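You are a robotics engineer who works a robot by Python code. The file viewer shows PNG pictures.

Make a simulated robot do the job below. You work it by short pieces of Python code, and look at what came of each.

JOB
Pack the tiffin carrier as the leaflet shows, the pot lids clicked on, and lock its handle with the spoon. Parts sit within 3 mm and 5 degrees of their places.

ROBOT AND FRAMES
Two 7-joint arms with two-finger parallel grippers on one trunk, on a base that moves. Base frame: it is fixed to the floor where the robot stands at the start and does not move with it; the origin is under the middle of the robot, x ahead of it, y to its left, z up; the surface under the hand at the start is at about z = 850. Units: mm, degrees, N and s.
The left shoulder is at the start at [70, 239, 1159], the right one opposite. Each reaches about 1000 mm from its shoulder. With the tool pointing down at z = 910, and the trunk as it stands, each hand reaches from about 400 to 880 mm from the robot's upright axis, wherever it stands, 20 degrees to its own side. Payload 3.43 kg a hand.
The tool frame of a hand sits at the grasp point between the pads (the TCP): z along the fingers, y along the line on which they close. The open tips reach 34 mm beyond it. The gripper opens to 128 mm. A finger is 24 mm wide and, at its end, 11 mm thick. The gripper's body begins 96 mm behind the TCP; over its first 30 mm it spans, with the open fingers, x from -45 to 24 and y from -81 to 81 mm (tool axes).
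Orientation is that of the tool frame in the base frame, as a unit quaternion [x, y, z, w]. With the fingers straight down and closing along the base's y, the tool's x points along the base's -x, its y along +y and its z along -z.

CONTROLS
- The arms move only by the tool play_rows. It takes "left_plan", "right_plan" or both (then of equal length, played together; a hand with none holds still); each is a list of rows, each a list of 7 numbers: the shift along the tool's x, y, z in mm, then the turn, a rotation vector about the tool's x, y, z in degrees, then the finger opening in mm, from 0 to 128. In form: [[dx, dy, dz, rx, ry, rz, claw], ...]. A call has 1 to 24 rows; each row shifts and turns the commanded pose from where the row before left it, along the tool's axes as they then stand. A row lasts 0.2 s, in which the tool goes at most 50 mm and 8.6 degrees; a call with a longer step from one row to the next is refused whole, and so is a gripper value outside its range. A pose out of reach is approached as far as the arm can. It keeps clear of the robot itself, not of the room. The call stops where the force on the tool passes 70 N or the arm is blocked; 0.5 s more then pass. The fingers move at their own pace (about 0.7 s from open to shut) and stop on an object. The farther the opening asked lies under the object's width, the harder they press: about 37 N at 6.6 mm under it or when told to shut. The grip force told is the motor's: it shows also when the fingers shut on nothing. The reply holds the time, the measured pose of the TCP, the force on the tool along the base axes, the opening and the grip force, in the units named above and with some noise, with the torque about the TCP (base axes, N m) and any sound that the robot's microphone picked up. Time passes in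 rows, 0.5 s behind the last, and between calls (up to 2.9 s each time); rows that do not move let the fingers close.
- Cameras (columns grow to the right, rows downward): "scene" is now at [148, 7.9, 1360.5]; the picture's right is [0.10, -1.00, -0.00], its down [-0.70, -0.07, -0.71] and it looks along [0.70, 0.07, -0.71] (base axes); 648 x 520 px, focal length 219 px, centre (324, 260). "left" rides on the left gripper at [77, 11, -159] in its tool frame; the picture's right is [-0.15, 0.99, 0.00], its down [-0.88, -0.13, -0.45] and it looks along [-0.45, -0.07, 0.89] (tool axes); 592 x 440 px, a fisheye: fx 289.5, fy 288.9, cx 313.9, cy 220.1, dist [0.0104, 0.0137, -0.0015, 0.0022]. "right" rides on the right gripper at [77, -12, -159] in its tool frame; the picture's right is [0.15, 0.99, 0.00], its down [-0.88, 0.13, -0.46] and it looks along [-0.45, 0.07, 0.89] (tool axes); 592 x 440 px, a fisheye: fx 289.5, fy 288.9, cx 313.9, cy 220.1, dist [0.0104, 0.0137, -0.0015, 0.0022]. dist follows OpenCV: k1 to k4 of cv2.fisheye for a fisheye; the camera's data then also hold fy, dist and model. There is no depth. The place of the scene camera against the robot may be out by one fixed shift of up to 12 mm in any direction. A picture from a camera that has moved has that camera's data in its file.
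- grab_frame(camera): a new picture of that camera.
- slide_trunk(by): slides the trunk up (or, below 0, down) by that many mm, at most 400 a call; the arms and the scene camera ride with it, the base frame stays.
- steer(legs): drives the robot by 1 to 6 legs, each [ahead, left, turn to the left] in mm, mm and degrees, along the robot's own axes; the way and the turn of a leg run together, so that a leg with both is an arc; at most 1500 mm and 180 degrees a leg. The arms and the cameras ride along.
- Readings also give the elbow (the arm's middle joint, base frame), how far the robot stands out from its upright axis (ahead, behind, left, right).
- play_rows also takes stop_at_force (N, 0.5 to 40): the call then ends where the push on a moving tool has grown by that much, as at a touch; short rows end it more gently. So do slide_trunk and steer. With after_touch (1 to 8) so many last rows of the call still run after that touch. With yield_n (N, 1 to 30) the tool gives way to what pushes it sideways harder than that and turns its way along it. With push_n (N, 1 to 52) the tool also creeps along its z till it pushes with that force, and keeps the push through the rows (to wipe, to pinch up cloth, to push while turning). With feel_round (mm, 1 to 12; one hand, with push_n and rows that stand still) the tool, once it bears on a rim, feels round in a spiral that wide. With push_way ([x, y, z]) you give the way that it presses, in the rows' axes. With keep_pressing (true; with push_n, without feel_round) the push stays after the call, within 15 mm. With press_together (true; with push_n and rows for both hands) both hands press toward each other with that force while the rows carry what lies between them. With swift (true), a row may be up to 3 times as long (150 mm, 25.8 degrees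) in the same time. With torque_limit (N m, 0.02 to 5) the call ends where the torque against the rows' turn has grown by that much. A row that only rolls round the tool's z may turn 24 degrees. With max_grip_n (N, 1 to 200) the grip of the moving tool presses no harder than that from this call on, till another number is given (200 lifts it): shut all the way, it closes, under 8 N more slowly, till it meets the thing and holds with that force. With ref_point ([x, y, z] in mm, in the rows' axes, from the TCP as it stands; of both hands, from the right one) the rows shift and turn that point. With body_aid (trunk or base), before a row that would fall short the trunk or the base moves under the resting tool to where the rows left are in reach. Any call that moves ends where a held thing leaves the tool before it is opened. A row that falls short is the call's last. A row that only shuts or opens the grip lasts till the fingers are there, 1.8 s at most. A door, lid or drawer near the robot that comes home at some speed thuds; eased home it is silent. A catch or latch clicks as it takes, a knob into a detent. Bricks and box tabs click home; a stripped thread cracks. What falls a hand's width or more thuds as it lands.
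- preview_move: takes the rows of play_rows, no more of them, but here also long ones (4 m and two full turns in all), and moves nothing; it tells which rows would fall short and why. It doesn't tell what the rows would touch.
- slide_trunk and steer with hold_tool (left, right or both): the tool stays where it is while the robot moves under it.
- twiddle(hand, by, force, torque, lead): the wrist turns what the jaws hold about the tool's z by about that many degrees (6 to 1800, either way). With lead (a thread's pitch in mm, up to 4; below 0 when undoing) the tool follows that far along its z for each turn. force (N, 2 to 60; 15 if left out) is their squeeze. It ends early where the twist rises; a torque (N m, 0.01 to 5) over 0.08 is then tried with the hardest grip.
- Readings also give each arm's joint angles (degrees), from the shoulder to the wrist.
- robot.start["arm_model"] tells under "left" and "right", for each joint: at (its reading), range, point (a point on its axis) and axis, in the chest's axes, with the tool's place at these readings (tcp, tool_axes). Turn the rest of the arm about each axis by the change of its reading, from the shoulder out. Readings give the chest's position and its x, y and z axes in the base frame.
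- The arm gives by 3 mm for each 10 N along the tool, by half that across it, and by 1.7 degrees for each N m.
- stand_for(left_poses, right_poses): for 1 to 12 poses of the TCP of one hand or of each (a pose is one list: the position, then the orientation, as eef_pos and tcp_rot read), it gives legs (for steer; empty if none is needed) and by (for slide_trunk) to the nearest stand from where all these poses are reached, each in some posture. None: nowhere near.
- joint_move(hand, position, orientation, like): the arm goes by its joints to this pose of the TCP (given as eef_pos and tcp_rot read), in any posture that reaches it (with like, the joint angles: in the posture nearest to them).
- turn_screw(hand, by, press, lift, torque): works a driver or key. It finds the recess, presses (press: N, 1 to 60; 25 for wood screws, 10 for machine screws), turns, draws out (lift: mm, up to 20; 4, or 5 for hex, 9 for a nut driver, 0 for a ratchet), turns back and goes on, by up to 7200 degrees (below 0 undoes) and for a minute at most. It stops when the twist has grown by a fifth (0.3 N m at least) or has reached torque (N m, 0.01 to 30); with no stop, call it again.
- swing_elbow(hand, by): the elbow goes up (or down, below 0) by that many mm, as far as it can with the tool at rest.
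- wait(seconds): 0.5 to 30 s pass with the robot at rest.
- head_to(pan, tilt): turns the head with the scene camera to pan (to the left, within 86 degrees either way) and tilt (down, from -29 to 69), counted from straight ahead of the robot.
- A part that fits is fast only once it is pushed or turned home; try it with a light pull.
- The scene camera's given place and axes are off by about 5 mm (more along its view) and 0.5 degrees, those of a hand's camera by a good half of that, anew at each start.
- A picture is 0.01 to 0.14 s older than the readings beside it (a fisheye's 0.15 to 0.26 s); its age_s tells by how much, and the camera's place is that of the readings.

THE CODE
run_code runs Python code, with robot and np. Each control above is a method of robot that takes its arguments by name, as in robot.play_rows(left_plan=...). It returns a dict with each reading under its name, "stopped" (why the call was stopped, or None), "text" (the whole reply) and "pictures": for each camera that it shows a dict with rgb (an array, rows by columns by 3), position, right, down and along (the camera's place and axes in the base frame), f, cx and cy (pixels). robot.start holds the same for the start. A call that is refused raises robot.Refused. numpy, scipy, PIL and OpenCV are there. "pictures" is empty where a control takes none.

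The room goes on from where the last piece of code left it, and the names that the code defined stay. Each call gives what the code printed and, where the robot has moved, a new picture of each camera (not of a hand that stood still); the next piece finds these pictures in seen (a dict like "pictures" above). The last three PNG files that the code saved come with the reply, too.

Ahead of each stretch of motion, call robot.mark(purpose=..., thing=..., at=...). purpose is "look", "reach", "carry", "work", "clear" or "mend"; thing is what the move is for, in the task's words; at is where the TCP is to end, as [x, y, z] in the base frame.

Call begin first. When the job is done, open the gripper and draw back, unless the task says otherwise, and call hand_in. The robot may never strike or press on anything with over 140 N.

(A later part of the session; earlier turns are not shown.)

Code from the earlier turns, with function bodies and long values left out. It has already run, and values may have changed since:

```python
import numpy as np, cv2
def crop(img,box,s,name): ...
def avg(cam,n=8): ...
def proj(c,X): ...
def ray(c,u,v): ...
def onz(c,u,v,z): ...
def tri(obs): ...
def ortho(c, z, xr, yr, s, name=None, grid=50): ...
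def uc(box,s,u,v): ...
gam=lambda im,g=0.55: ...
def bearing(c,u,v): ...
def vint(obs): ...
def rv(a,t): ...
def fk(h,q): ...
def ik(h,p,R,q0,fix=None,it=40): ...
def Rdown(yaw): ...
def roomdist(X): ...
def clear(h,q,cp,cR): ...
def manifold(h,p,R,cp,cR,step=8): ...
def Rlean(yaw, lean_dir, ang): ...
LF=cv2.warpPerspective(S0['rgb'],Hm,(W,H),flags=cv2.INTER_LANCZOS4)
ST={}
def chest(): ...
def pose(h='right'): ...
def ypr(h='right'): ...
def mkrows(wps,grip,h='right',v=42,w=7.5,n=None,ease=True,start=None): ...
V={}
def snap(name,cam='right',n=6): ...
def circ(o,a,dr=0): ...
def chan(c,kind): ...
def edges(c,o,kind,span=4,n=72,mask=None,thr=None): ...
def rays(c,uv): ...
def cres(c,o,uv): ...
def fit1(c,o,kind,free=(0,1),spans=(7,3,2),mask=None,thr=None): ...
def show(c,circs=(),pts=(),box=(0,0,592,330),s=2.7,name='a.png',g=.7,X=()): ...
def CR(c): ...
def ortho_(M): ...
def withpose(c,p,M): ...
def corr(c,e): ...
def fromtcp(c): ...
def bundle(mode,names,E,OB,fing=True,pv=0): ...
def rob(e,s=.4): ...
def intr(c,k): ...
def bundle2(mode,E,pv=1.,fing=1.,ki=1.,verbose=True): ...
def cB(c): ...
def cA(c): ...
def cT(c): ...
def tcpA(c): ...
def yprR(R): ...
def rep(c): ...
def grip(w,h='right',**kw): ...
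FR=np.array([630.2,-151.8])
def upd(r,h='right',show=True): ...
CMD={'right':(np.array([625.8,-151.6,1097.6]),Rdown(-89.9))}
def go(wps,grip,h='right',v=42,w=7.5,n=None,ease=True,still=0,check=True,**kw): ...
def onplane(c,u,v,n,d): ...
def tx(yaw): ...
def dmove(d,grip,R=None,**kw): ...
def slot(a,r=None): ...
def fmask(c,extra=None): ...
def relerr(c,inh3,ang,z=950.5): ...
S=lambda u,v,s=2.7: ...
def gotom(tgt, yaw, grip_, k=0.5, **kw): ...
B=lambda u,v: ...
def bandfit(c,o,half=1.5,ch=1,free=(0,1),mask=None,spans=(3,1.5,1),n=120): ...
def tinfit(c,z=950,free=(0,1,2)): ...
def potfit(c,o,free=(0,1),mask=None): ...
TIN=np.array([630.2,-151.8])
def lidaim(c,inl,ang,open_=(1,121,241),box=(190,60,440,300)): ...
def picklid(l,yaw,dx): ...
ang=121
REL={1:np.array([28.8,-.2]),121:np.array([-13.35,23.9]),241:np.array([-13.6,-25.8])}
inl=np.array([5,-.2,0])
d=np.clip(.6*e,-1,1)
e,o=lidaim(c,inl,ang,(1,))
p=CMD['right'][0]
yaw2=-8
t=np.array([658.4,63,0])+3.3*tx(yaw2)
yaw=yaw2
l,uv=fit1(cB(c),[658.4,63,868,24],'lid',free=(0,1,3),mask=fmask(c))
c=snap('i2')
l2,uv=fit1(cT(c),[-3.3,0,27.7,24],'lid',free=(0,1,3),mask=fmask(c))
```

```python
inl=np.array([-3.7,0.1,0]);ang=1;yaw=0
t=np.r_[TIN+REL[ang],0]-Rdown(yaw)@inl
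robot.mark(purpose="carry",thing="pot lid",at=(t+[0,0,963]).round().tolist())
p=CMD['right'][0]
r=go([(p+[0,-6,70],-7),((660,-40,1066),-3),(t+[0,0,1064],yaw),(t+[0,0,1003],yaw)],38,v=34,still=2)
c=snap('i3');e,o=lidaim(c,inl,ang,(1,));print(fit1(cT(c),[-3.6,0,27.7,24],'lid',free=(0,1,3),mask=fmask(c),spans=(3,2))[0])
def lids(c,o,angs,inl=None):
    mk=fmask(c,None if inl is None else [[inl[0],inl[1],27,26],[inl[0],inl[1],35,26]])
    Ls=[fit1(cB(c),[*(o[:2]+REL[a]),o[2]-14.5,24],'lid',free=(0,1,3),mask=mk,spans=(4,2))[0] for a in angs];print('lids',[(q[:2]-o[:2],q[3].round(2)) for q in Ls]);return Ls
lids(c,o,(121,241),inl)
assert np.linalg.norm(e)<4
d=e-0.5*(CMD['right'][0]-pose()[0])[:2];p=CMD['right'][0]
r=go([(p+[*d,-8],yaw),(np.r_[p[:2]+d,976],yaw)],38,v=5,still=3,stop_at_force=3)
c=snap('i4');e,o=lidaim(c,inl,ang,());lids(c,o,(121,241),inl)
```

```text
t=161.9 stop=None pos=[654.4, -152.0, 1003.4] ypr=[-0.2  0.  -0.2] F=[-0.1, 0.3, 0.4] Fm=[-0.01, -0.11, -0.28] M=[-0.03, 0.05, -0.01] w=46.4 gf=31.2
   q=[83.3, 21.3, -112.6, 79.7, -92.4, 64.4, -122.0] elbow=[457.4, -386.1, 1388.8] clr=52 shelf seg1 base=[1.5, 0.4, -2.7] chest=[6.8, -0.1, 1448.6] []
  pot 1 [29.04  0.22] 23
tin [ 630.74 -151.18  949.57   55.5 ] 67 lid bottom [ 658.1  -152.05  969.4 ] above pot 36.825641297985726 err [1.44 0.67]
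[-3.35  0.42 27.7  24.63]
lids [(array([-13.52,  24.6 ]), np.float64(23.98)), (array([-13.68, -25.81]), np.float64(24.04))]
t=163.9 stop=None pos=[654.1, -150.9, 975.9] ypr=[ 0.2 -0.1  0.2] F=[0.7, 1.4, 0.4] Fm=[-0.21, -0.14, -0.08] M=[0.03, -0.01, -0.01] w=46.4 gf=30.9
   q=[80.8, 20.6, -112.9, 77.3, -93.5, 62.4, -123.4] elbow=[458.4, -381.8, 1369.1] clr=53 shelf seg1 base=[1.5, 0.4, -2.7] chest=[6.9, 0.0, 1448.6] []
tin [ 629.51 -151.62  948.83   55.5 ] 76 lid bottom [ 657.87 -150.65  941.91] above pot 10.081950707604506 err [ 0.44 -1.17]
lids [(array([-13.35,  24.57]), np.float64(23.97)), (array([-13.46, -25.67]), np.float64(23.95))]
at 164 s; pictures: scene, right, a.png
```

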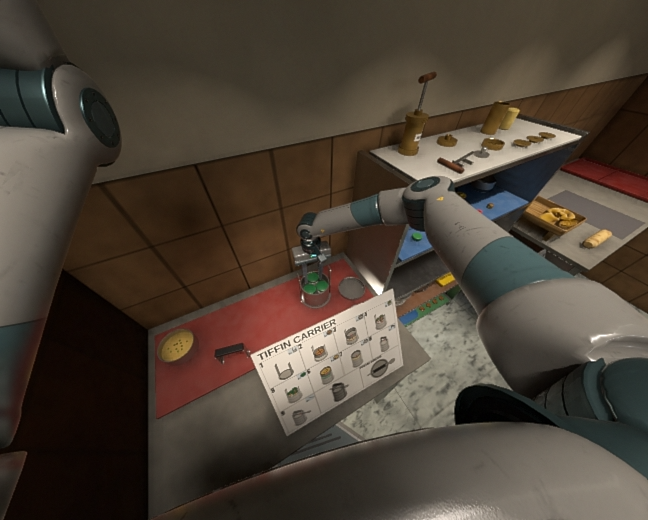

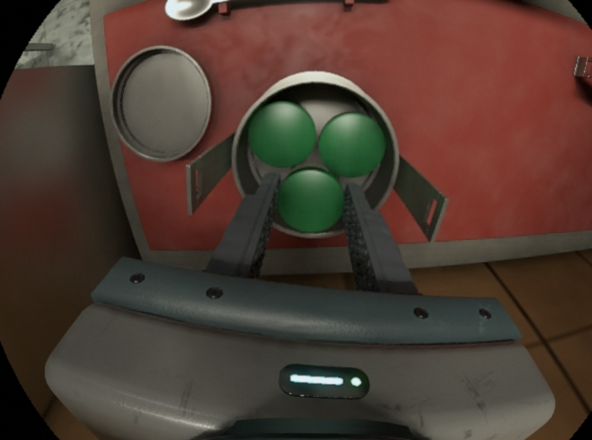

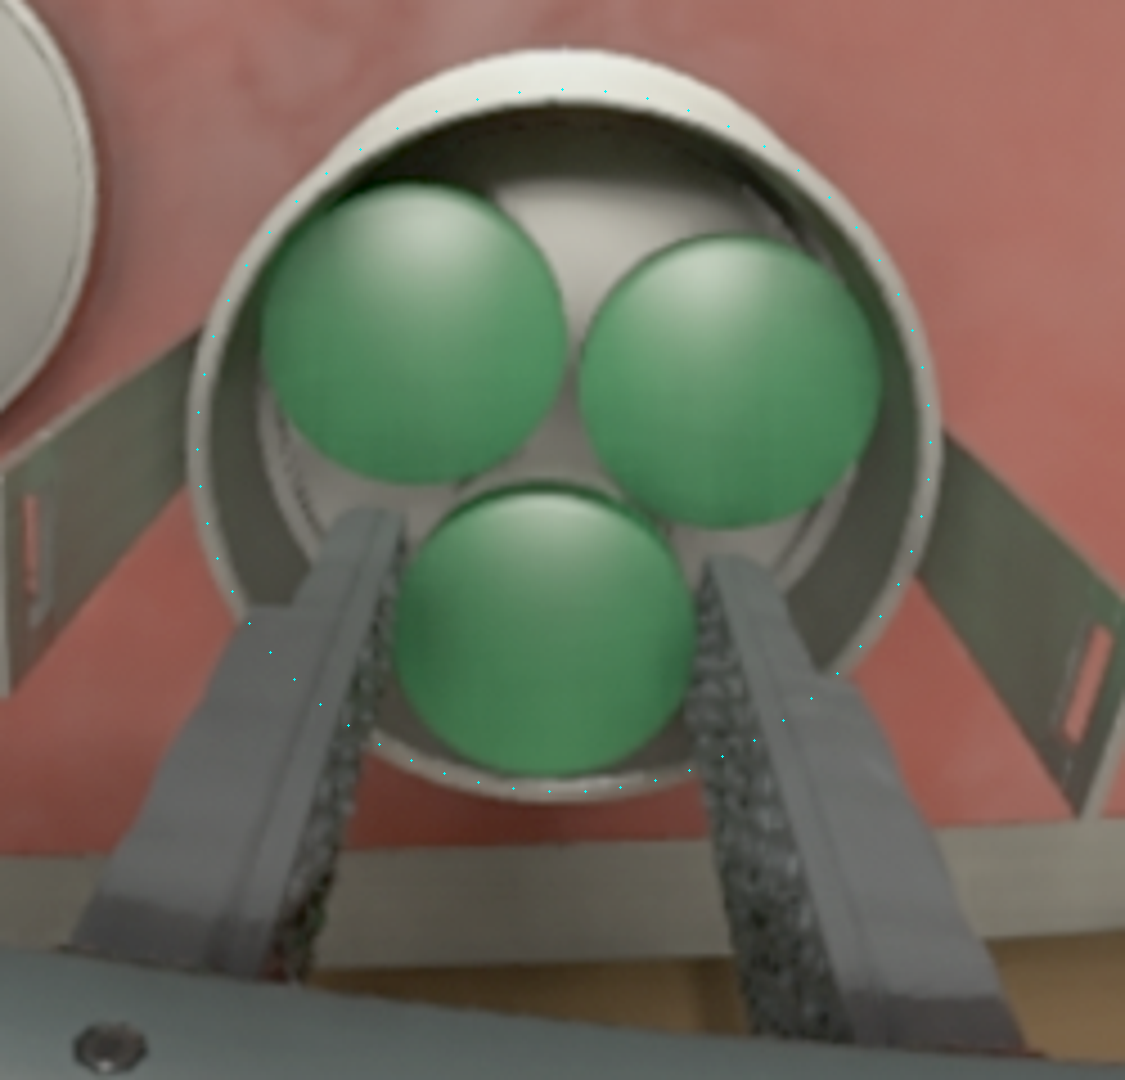

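```python
REL[1]=np.array([29.1,0.1]);REL[121]=np.array([-13.5,24.6])
robot.mark(purpose="work",thing="pot lid",at=[655,-152,963])
p=CMD['right'][0]
r=go([(p+[.9,-.9,-2],yaw),(p+[.9,-.9,-20],yaw)],38,v=1.6,stop_at_force=7)
c=snap('i5');e,o=lidaim(c,inl,ang,());lids(c,o,(121,241),inl);print(fit1(cT(c),[-3.6,0,27.7,24],'lid',free=(0,1,3),mask=fmask(c),spans=(3,2))[0])
```

```text
t=167.3 stop=stopped in row 14 (right hand): the force on the tool changed by as much as was asked; the pos=[656.6, -154.1, 962.4] ypr=[ 0.2 -0.1  0.2] F=[-1.1, 0.0, 1.4] Fm=None M=[-0.06, -0.02, 0.0] w=46.4 gf=31.5
   q=[79.5, 20.0, -112.9, 75.3, -93.7, 61.7, -124.5] elbow=[456.7, -380.0, 1361.0] clr=55 shelf seg1 base=[1.5, 0.4, -2.7] chest=[6.8, -0.1, 1448.5] ['heard: snap']
tin [ 630.08 -152.98  949.35   55.5 ] 73 lid bottom [ 660.37 -153.85  928.41] above pot -3.9399023786286307 err [-1.18  0.96]
lids [(array([-13.19,  24.67]), np.float64(24.01)), (array([-13.37, -25.66]), np.float64(23.95))]
[-3.74  0.3  27.7  24.11]
at 167 s; pictures: scene, right, a.png
```

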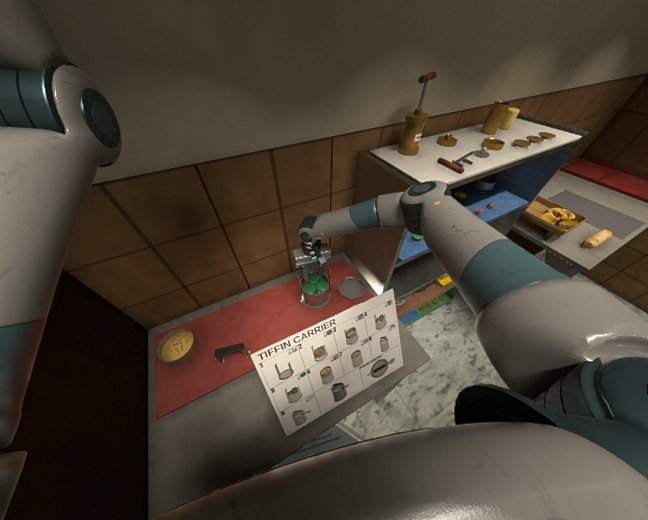

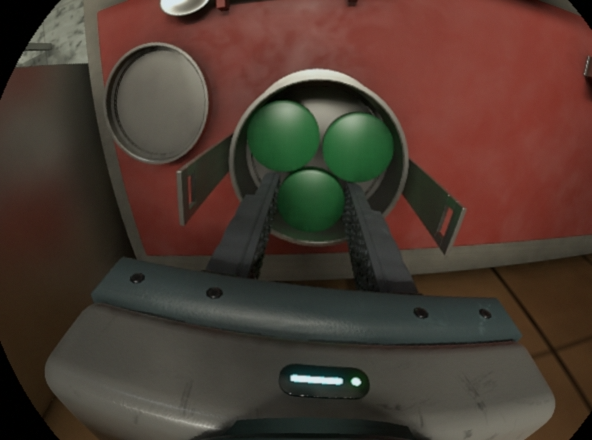

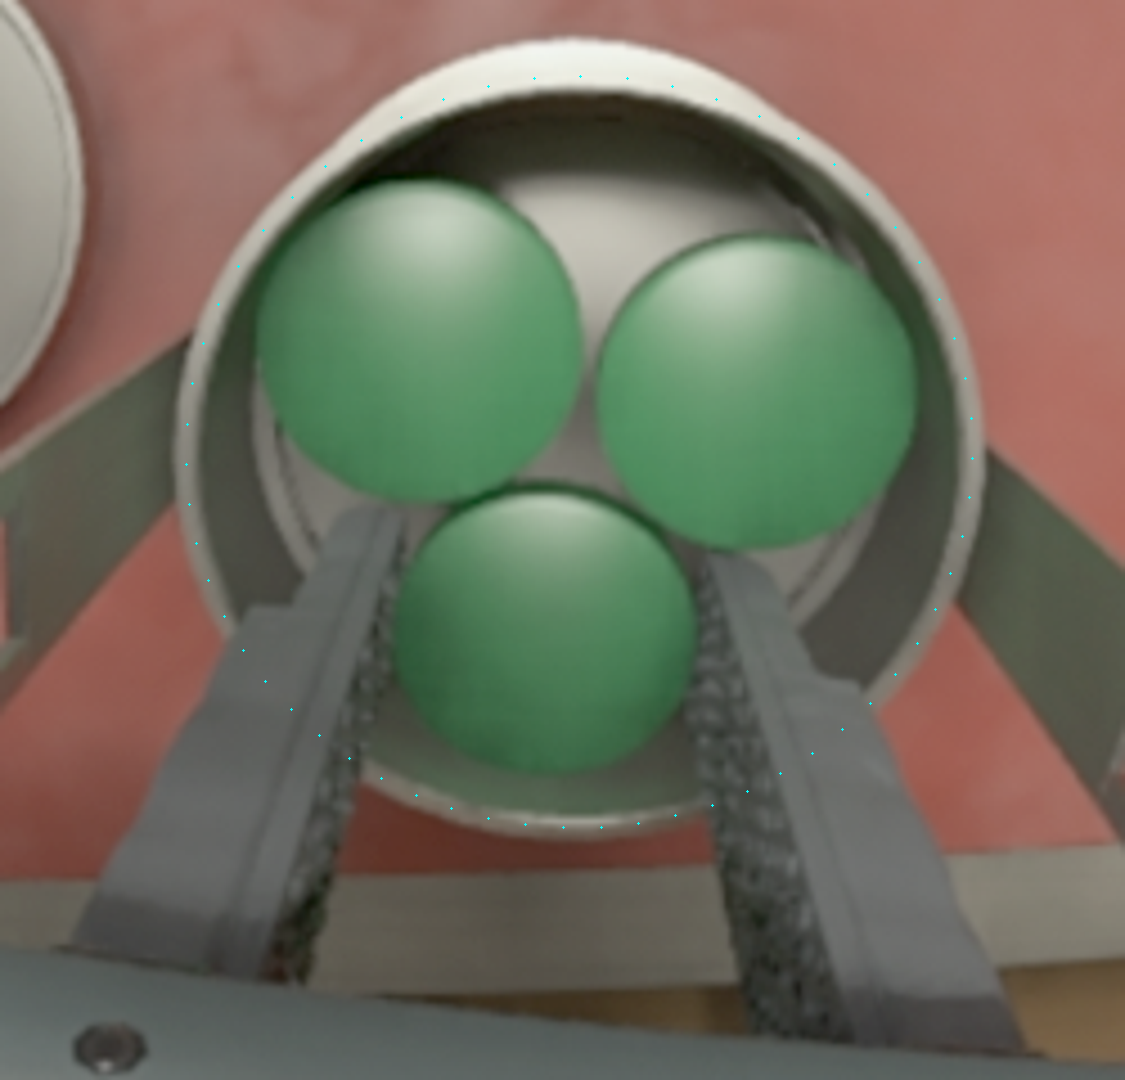

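```python
r=dmove([-0.8,0.8,4],38,R=yaw,n=2,still=6)
REL[1]=np.array([29.0,0.2])
c=snap('i6');e,o=lidaim(c,inl,ang,())
d=np.clip(.6*e,-1,1)
r=dmove([*d,-9],38,R=yaw,v=2,stop_at_force=3)
c=snap('i7');e,o=lidaim(c,inl,ang,());lids(c,o,(121,241),inl)
# garnish pattern against the leaflet
crop(LF,(1380,1380,1820,1720),2.5,'b.png')
ortho(cB(V['e1']),892,(490,620),(295,425),6,'c.png',grid=0);
```

```text
t=168.9 stop=None pos=[657.4, -153.4, 966.4] ypr=[-0.2 -0.1  0.1] F=[0.0, 0.3, -0.4] Fm=[-0.1, -0.08, -0.35] M=[0.0, -0.02, -0.02] w=46.4 gf=31.0
   q=[79.7, 20.2, -112.8, 75.9, -93.8, 61.9, -123.6] elbow=[455.1, -379.0, 1363.0] clr=54 shelf seg1 base=[1.5, 0.4, -2.7] chest=[6.9, 0.0, 1448.6] []
tin [ 631.71 -153.5   950.23   55.5 ] 77 lid bottom [ 661.17 -153.25  932.41] above pot -0.8179961514831575 err [-0.46 -0.05]
t=170.3 stop=stopped in row 4 (right hand): the force on the tool changed by as much as was asked; the  pos=[657.1, -152.8, 963.5] ypr=[-0.2 -0.   0.1] F=[-1.8, -0.3, 0.2] Fm=None M=[0.01, 0.02, 0.01] w=46.4 gf=30.9
   q=[79.4, 20.0, -112.8, 75.4, -93.8, 61.8, -123.9] elbow=[455.0, -380.0, 1363.6] clr=55 shelf seg1 base=[1.5, 0.4, -2.7] chest=[6.8, 0.0, 1448.6] []
tin [ 631.27 -152.72  950.1    55.5 ] 78 lid bottom [ 660.8  -152.65  929.5 ] above pot -3.59886128956407 err [-0.53  0.13]
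lids [(array([-13.07,  24.73]), np.float64(24.05)), (array([-13.2 , -25.72]), np.float64(24.02))]
at 170 s; pictures: scene, a.png, b.png, c.png
```

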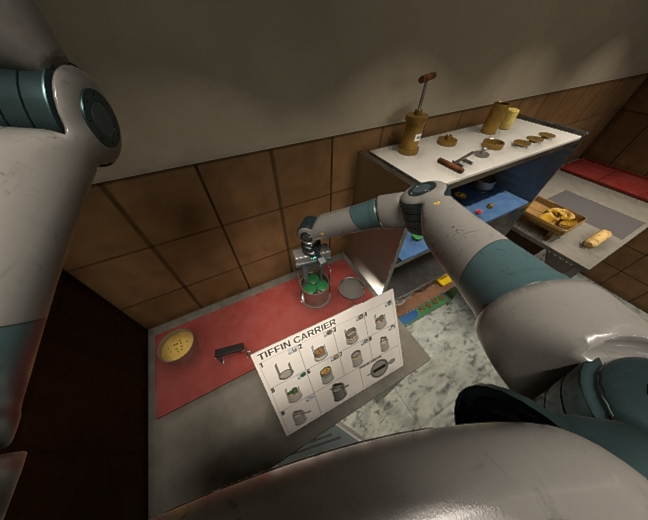

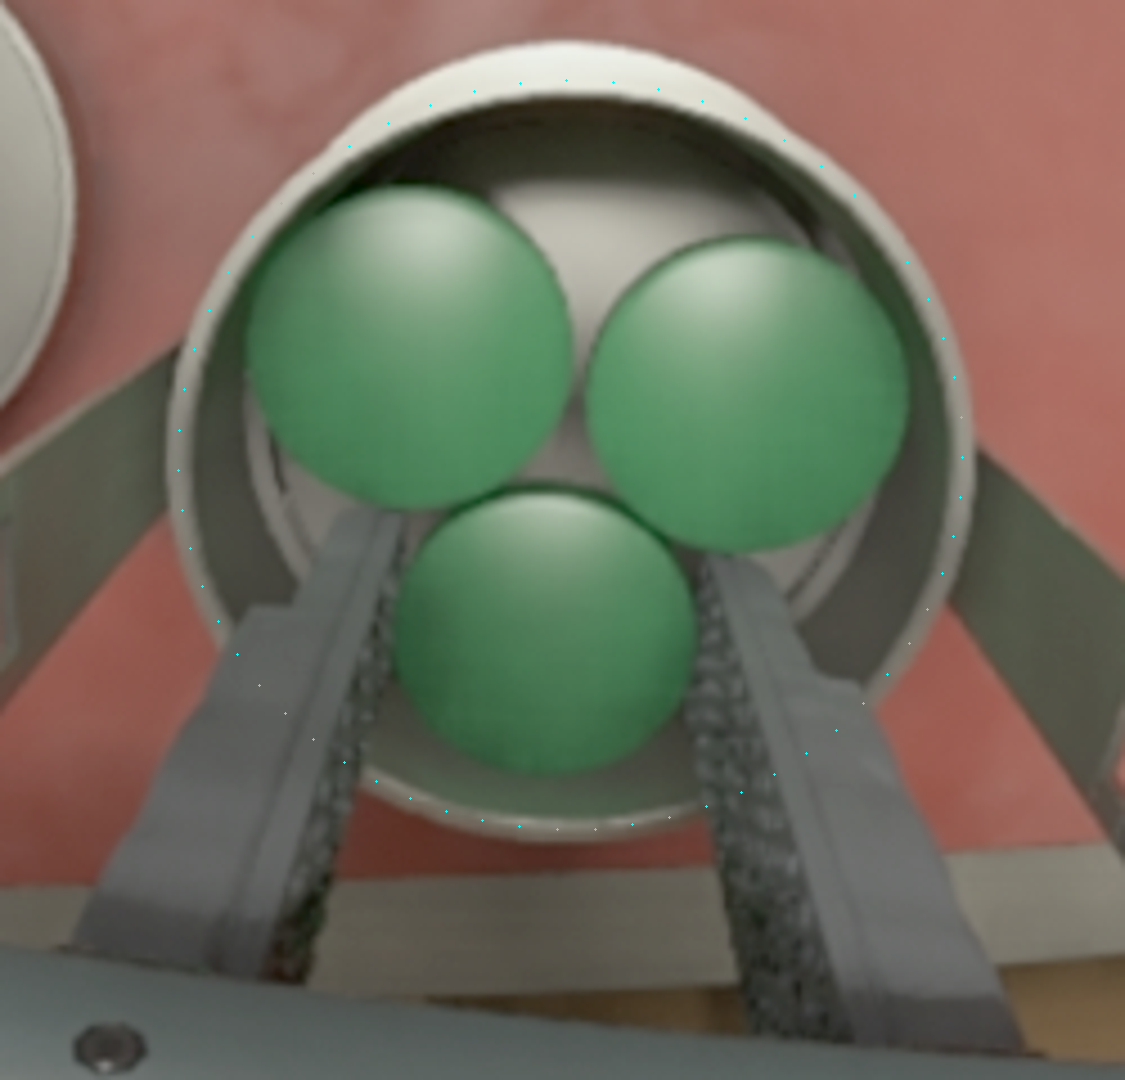

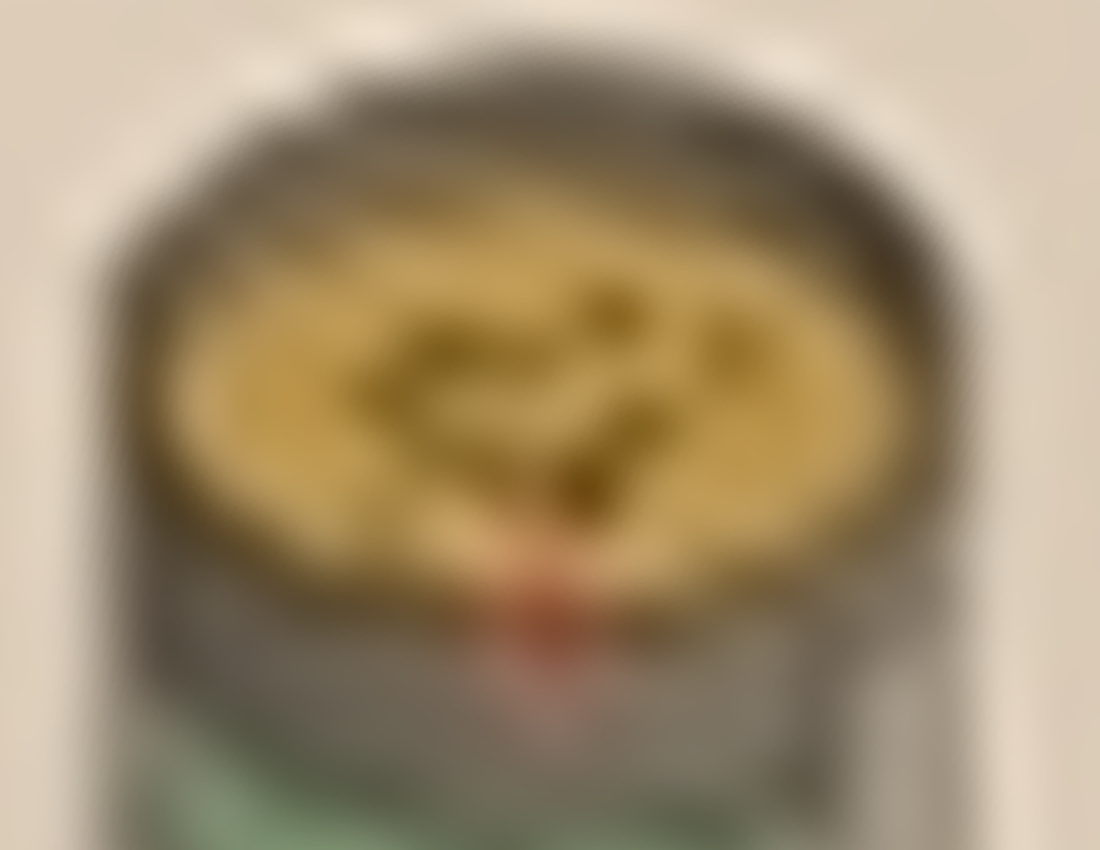

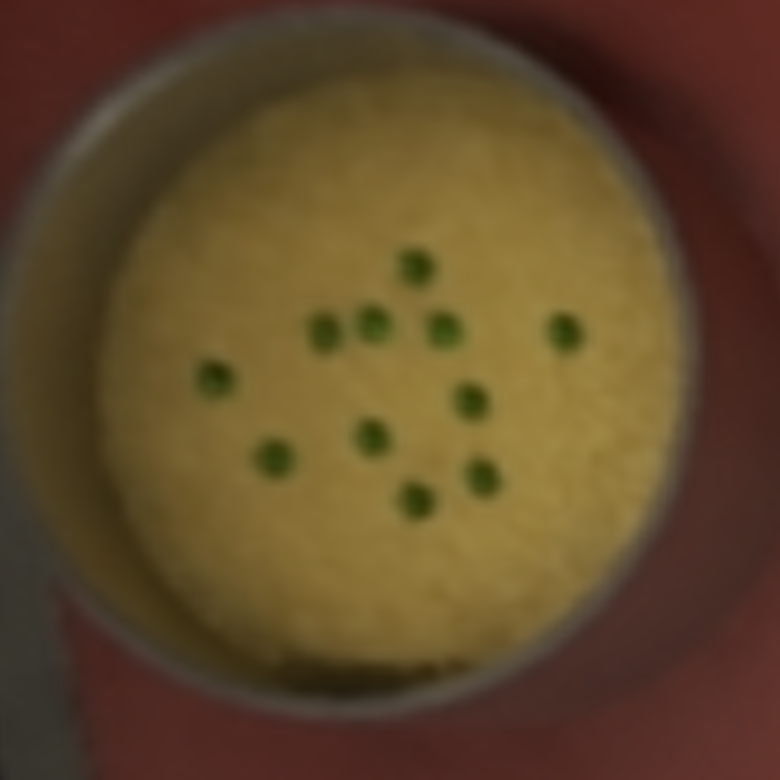

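```python
robot.mark(purpose="clear",thing="pot lid",at=[657,-153,1030])
r=grip(50.5)
r=dmove([0,0,65],50.5,R=yaw,v=24,still=1)
c=snap('i8');o,uv=tinfit(c);Ls=lids(c,o,(1,121,241));print(o,fit1(cB(c),[*FR,864,63.8],'edge',mask=fmask(c))[0])
show(cB(c),[o]+Ls,box=(190,60,440,300),s=4.5)
robot.mark(purpose="reach",thing="dal tin",at=[556,360,920])
r=go([((640,-140,1072),-2),((585,-60,1085),-8)],62,v=40)
r=upd(robot.steer(legs=[[0,0,23]]));CMD['right']=None
r=go([((560,330,1000),8),((556,359.5,952),10)],128,v=34,still=2)
c=snap('j1');o,uv=bandfit(cB(c),[556,360,905.5,55.5],free=(0,1,2),mask=fmask(c));print(o,len(uv))
show(cB(c),[o],name='b.png',g=.5)
```

```text
t=170.8 stop=None pos=[657.5, -152.8, 963.1] ypr=[-0.3  0.1 -0.1] F=[0.6, 0.2, 0.0] Fm=[-0.17, -0.1, -0.15] M=[0.01, -0.02, 0.0] w=50.3 gf=0.1
   q=[79.5, 19.7, -112.9, 75.0, -93.7, 62.2, -124.0] elbow=[458.2, -376.8, 1362.2] clr=56 shelf seg1 base=[1.5, 0.4, -2.7] chest=[7.0, 0.0, 1448.6] []
t=172.1 stop=None pos=[657.7, -152.7, 1027.1] ypr=[ 0.1 -0.  -0.2] F=[-0.3, 1.5, 0.9] Fm=None M=[0.01, 0.02, 0.01] w=50.3 gf=0.1
   q=[84.9, 22.1, -111.1, 81.3, -91.8, 66.6, -122.2] elbow=[457.9, -391.8, 1402.8] clr=54 shelf seg1 base=[1.5, 0.4, -2.7] chest=[6.8, -0.1, 1448.6] []
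lids [(array([29.54,  0.17]), np.float64(23.9)), (array([-13.11,  24.99]), np.float64(23.99)), (array([-13.87, -25.59]), np.float64(24.09))]
[ 631.76 -153.72  951.49   55.5 ] [ 630.07 -152.85  864.     63.8 ]
t=173.6 stop=None pos=[583.7, -60.1, 1084.4] ypr=[-8.  -0.2 -0. ] F=[-0.1, -0.3, -0.4] Fm=None M=[0.0, 0.0, 0.02] w=61.7 gf=0.1
   q=[90.1, 17.1, -110.2, 95.9, -92.4, 69.9, -95.3] elbow=[474.7, -358.0, 1440.1] clr=104 shelf seg1 base=[1.5, 0.4, -2.7] chest=[5.6, -0.5, 1451.5] []
t=175.4 stop=None pos=[560.7, 175.6, 1085.0] ypr=[15.4  0.1 -0. ] F=[0.3, -0.2, 0.4] Fm=None M=[0.02, -0.01, -0.01] w=61.7 gf=0.0
   q=[90.1, 17.1, -110.2, 95.8, -92.4, 69.9, -95.4] elbow=[575.0, -143.9, 1441.6] clr=135 back seg2 base=[0.2, -1.1, 20.6] chest=[7.2, 1.0, 1451.0] []
t=177.8 stop=None pos=[557.0, 361.7, 950.7] ypr=[10.   0.1  0.1] F=[0.5, -0.4, -0.1] Fm=[0.38, 0.24, 0.05] M=[0.0, 0.02, -0.01] w=127.9 gf=0.0
   q=[72.9, -13.3, -109.5, 43.4, -91.0, 67.3, -109.5] elbow=[468.5, 57.2, 1321.1] clr=60 Lwall seg2 base=[0.2, -1.1, 20.6] chest=[5.9, 3.3, 1450.2] []
[556.78 360.51 907.31  55.5 ] 70
at 178 s; pictures: scene, right, left, a.png, b.png
```

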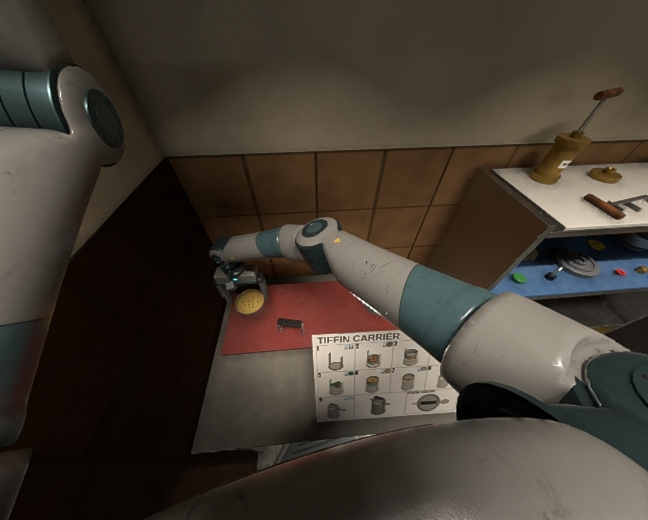

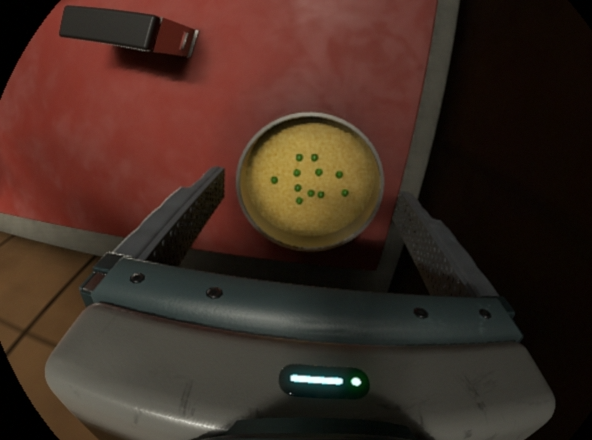

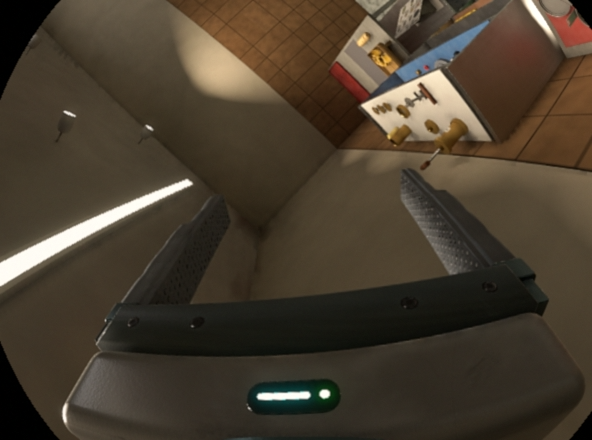

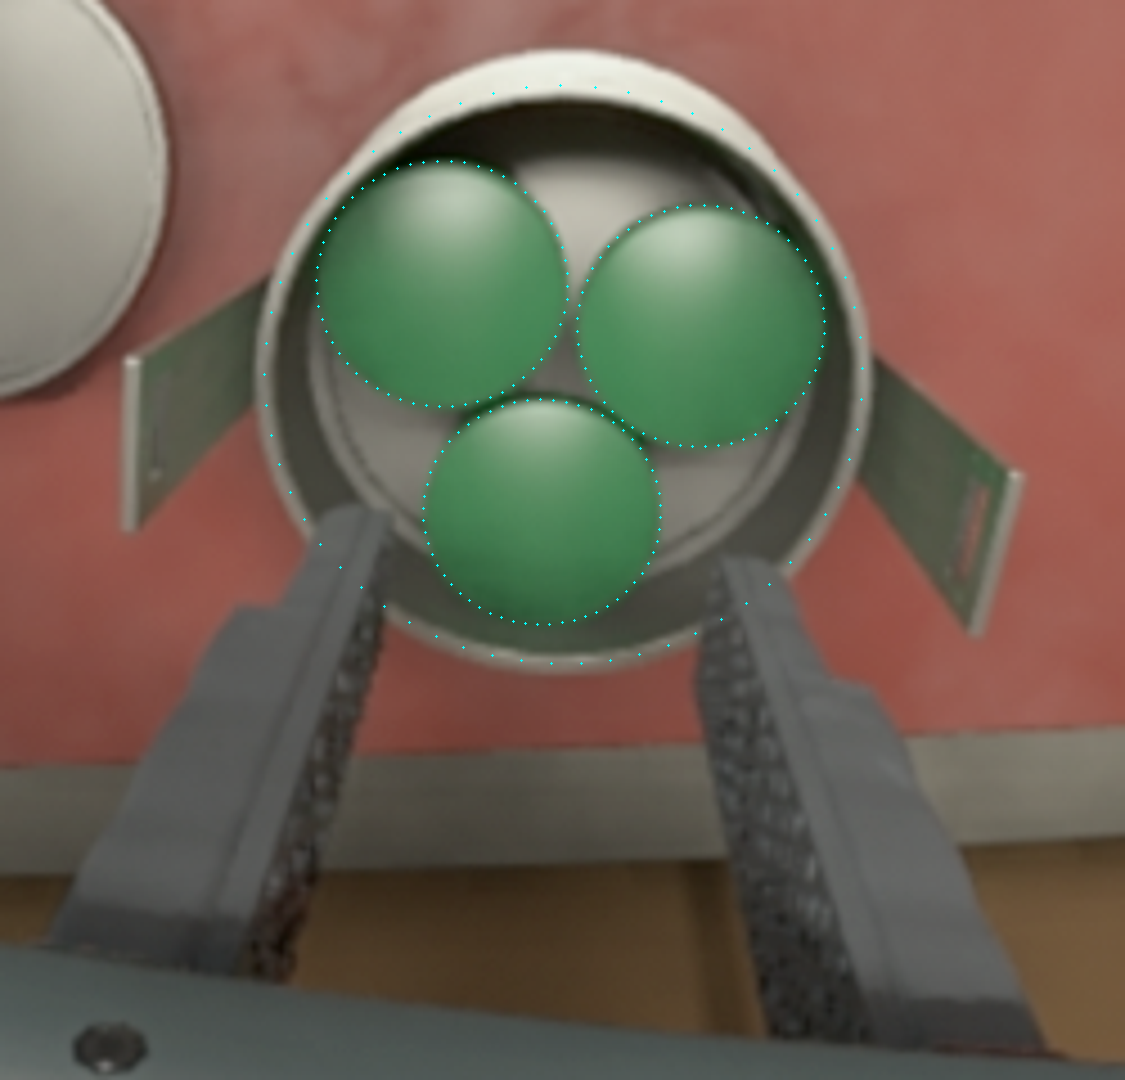

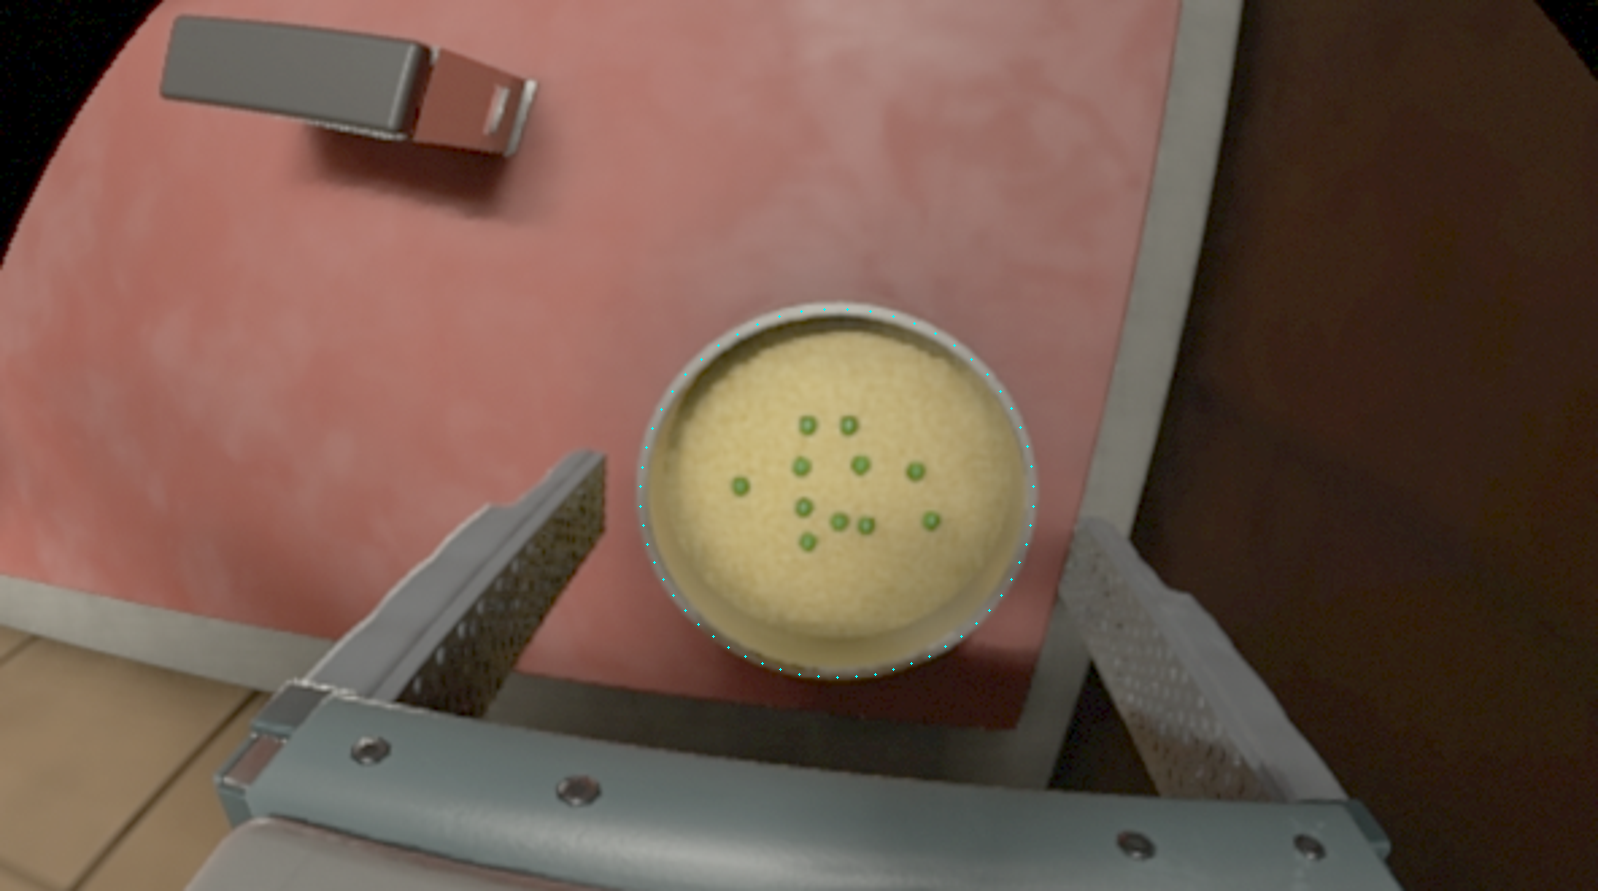

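```python
r=gotom(np.r_[o[:2],920],10,128,v=12)
r=grip(104); assert 108<ST['right_grip_width']<118
c=snap('j2');zp=c['p'][2]
ot,uv=bandfit(cT(c),[0,0,zp-906,55.5],free=(0,1,2),mask=fmask(c));print('tin in tool',ot,len(uv))
yaw=-105;t=np.r_[FR,0]-Rdown(yaw)@[ot[0],0,0]
robot.mark(purpose="carry",thing="dal tin",at=(t+[0,0,1007]).round().tolist())
p=CMD['right'][0]
r=go([(p+[0,-6,55],6),((555,190,1100),-50)],104,v=30,w=6.5)
r=upd(robot.steer(legs=[[0,0,-23.5]]));CMD['right']=None
r=go([(t+[0,0,1095],yaw)],104,v=26,w=6.5,still=3)
c=snap('j3')
ot2,uv=bandfit(cT(c),ot,free=(0,1,2),mask=fmask(c));print('tin in tool',ot2,len(uv))
X=[[FR[0]+a-.018*b,FR[1]+b,z] for a in(-12.5,12.5) for b in (-60.3,60.3) for z in (1017,862)]
mk=fmask(c,[[ot[0],0,14,59],[ot[0],0,56,59]])
print(fit1(cB(c),[*FR,864,63.8],'edge',mask=mk)[0])
show(cB(c),[[*FR,864,63.8],[*TIN,950,55.5]],box=(215,70,415,290),s=5,X=X)
```

```text
t=179.8 stop=None pos=[557.8, 359.6, 919.6] ypr=[10.1  0.   0.1] F=[-0.2, 0.5, 0.4] Fm=None M=[0.03, 0.0, 0.03] w=127.9 gf=0.2
   q=[69.6, -15.0, -110.0, 37.7, -91.6, 65.5, -112.7] elbow=[451.5, 68.5, 1298.4] clr=63 Lwall seg2 base=[0.2, -1.1, 20.6] chest=[5.8, 3.5, 1450.2] []
t=180.4 stop=None pos=[557.6, 359.7, 919.8] ypr=[10.   0.   0.1] F=[-1.2, -0.8, 0.6] Fm=[0.06, 0.05, 0.35] M=[0.02, -0.01, 0.01] w=113.4 gf=35.3
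   q=[69.6, -15.1, -110.0, 37.7, -91.5, 65.5, -112.7] elbow=[451.4, 66.8, 1299.6] clr=62 Lwall seg2 base=[0.2, -1.1, 20.6] chest=[6.0, 3.4, 1450.2] []
tin in tool [ 0.84  0.37 13.31 55.5 ] 67
t=183.9 stop=None pos=[554.4, 190.6, 1098.8] ypr=[-50.1  -0.3   0. ] F=[-0.7, 1.0, -2.8] Fm=None M=[-0.01, 0.01, 0.01] w=113.4 gf=34.9
   q=[91.3, 15.7, -109.0, 95.9, -91.2, 71.3, -29.0] elbow=[573.2, -130.6, 1448.0] clr=141 back seg1 base=[0.2, -1.1, 20.6] chest=[6.2, 1.7, 1448.2] []
t=185.8 stop=None pos=[583.9, -50.2, 1099.5] ypr=[-73.9  -0.3  -0.1] F=[-0.9, -0.8, -3.2] Fm=None M=[-0.01, -0.01, 0.01] w=113.4 gf=35.2
   q=[91.3, 15.7, -109.0, 95.9, -91.2, 71.3, -29.0] elbow=[472.2, -353.9, 1449.0] clr=112 shelf seg0 base=[-2.6, -0.7, -3.1] chest=[7.5, 1.0, 1448.9] []
t=187.4 stop=None pos=[630.0, -153.5, 1094.9] ypr=[-104.7    0.1    0.2] F=[0.5, -0.1, -2.7] Fm=[-0.24, 0.03, -2.6] M=[-0.02, 0.03, -0.01] w=113.4 gf=34.8
   q=[90.6, 25.4, -108.9, 91.2, -89.9, 71.3, -12.8] elbow=[448.8, -420.7, 1440.5] clr=70 shelf seg1 base=[-2.6, -0.8, -3.1] chest=[6.7, -1.0, 1449.0] []
tin in tool [ 1.11  0.27 13.55 55.5 ] 77
[ 630.28 -151.28  864.     63.8 ]
at 187 s; pictures: scene, right, left, a.png
```

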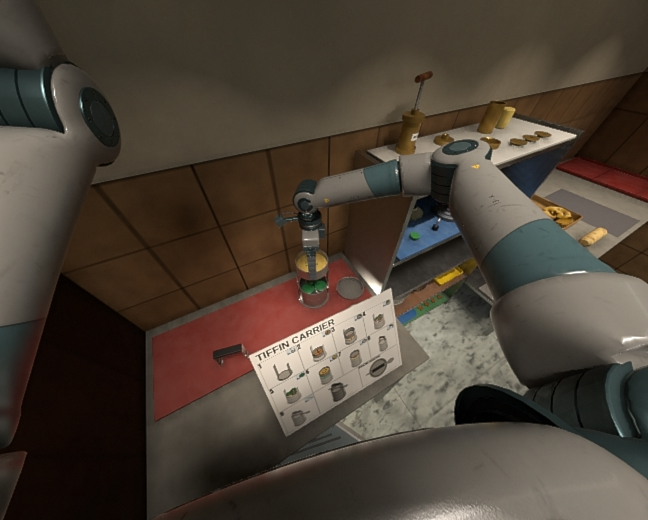

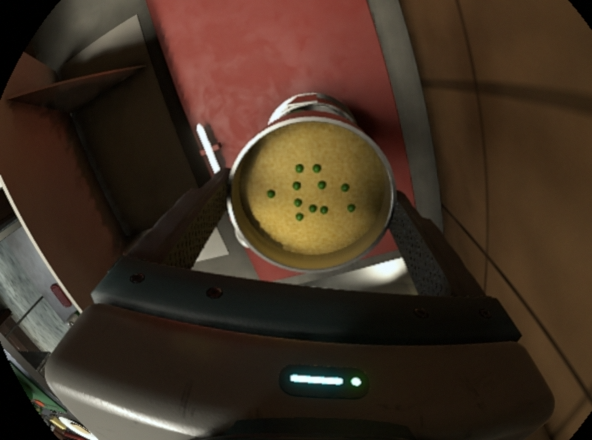

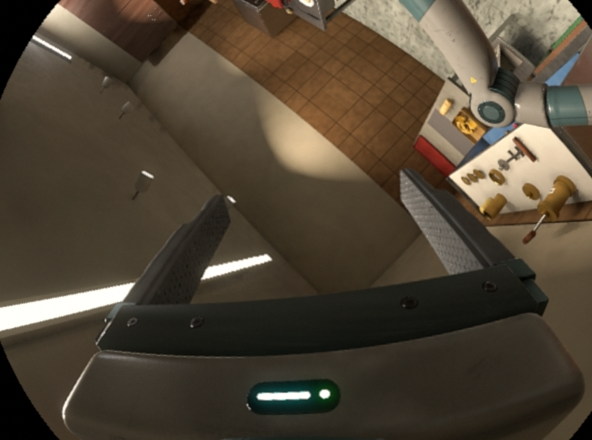

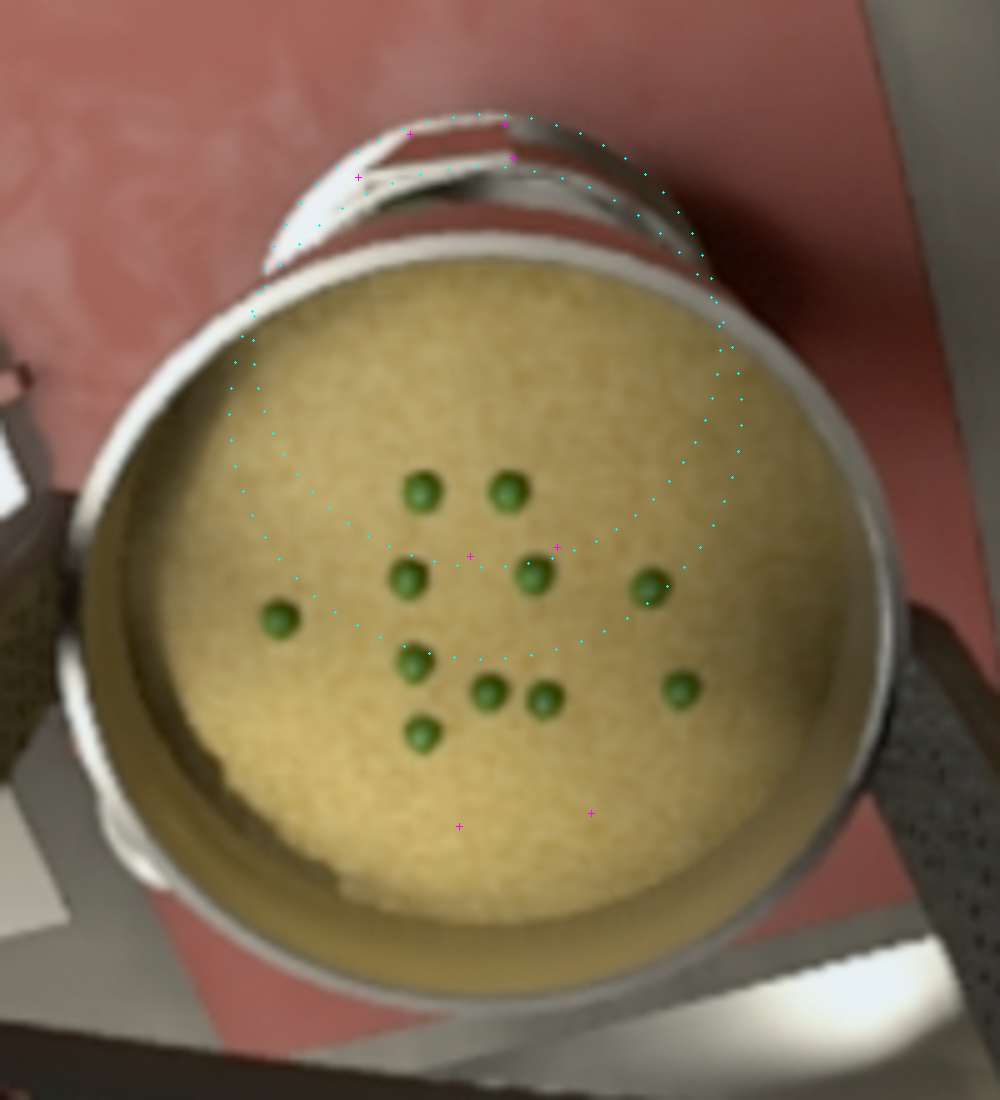

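```python
print(CMD['right'][0]-pose()[0])
d=np.array([.3,.5])-0.5*(CMD['right'][0]-pose()[0])[:2];p=CMD['right'][0]
r=go([(p+[*d,-8],yaw),(np.r_[p[:2]+d,1024],yaw)],104,v=5,still=2,stop_at_force=3.5)
c=snap('j4');b=fit1(cB(c),[*FR,864,63.8],'edge',mask=mk)[0];bot=c['p']+c['R']@[1,0,60];e=b[:2]+[.4,-.3]-bot[:2];print(b,bot,e)
show(cB(c),[[*FR,864,63.8],[*TIN,950,55.5]],box=(215,70,415,290),s=5,X=X)
if not r['stopped'] and np.linalg.norm(e)<3:
    p=CMD['right'][0];d=.6*e
    r=go([(p+[*d,-4],yaw),(np.r_[p[:2]+d,999],yaw)],104,v=2.5,stop_at_force=7)
    c=snap('j5');b=fit1(cB(c),[*FR,864,63.8],'edge',mask=mk)[0];bot=c['p']+c['R']@[1,0,60];print(b,bot,bandfit(cT(c),ot,free=(0,1,2),mask=fmask(c))[0])
    show(cB(c),[[*FR,864,63.8],[*TIN,950,55.5]],box=(215,70,415,290),s=5,X=X,name='b.png')
```

```text
[-0.01  0.67  0.07]
t=191.0 stop=None pos=[630.0, -153.9, 1024.9] ypr=[-105.1    0.    -0. ] F=[0.3, 0.3, -1.5] Fm=[0.24, -0.25, -2.67] M=[-0.02, 0.02, 0.0] w=113.4 gf=35.0
   q=[84.8, 23.6, -111.4, 86.9, -94.2, 66.2, -12.8] elbow=[449.3, -408.1, 1402.9] clr=49 shelf seg1 base=[-2.6, -0.8, -3.1] chest=[7.3, -1.9, 1450.1] []
[ 629.98 -152.11  864.     63.8 ] [ 630.26 -152.93  964.9 ] [0.12 0.52]
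t=193.9 stop=stopped in row 11 (right hand): the force on the tool changed by as much as was asked; the pos=[631.3, -153.9, 1002.8] ypr=[-105.1   -0.1   -0.1] F=[0.6, 1.0, -2.5] Fm=None M=[-0.04, 0.0, -0.02] w=113.4 gf=35.8
   q=[82.9, 22.9, -111.7, 85.1, -95.3, 65.1, -13.3] elbow=[446.5, -404.4, 1386.0] clr=48 shelf seg1 base=[-2.6, -0.8, -3.1] chest=[7.4, -1.8, 1450.0] []
[ 630.8  -152.76  864.     63.8 ] [ 631.63 -153.03  942.8 ] [ 1.09  0.28 13.57 55.5 ]
at 194 s; pictures: scene, right, a.png, b.png
```

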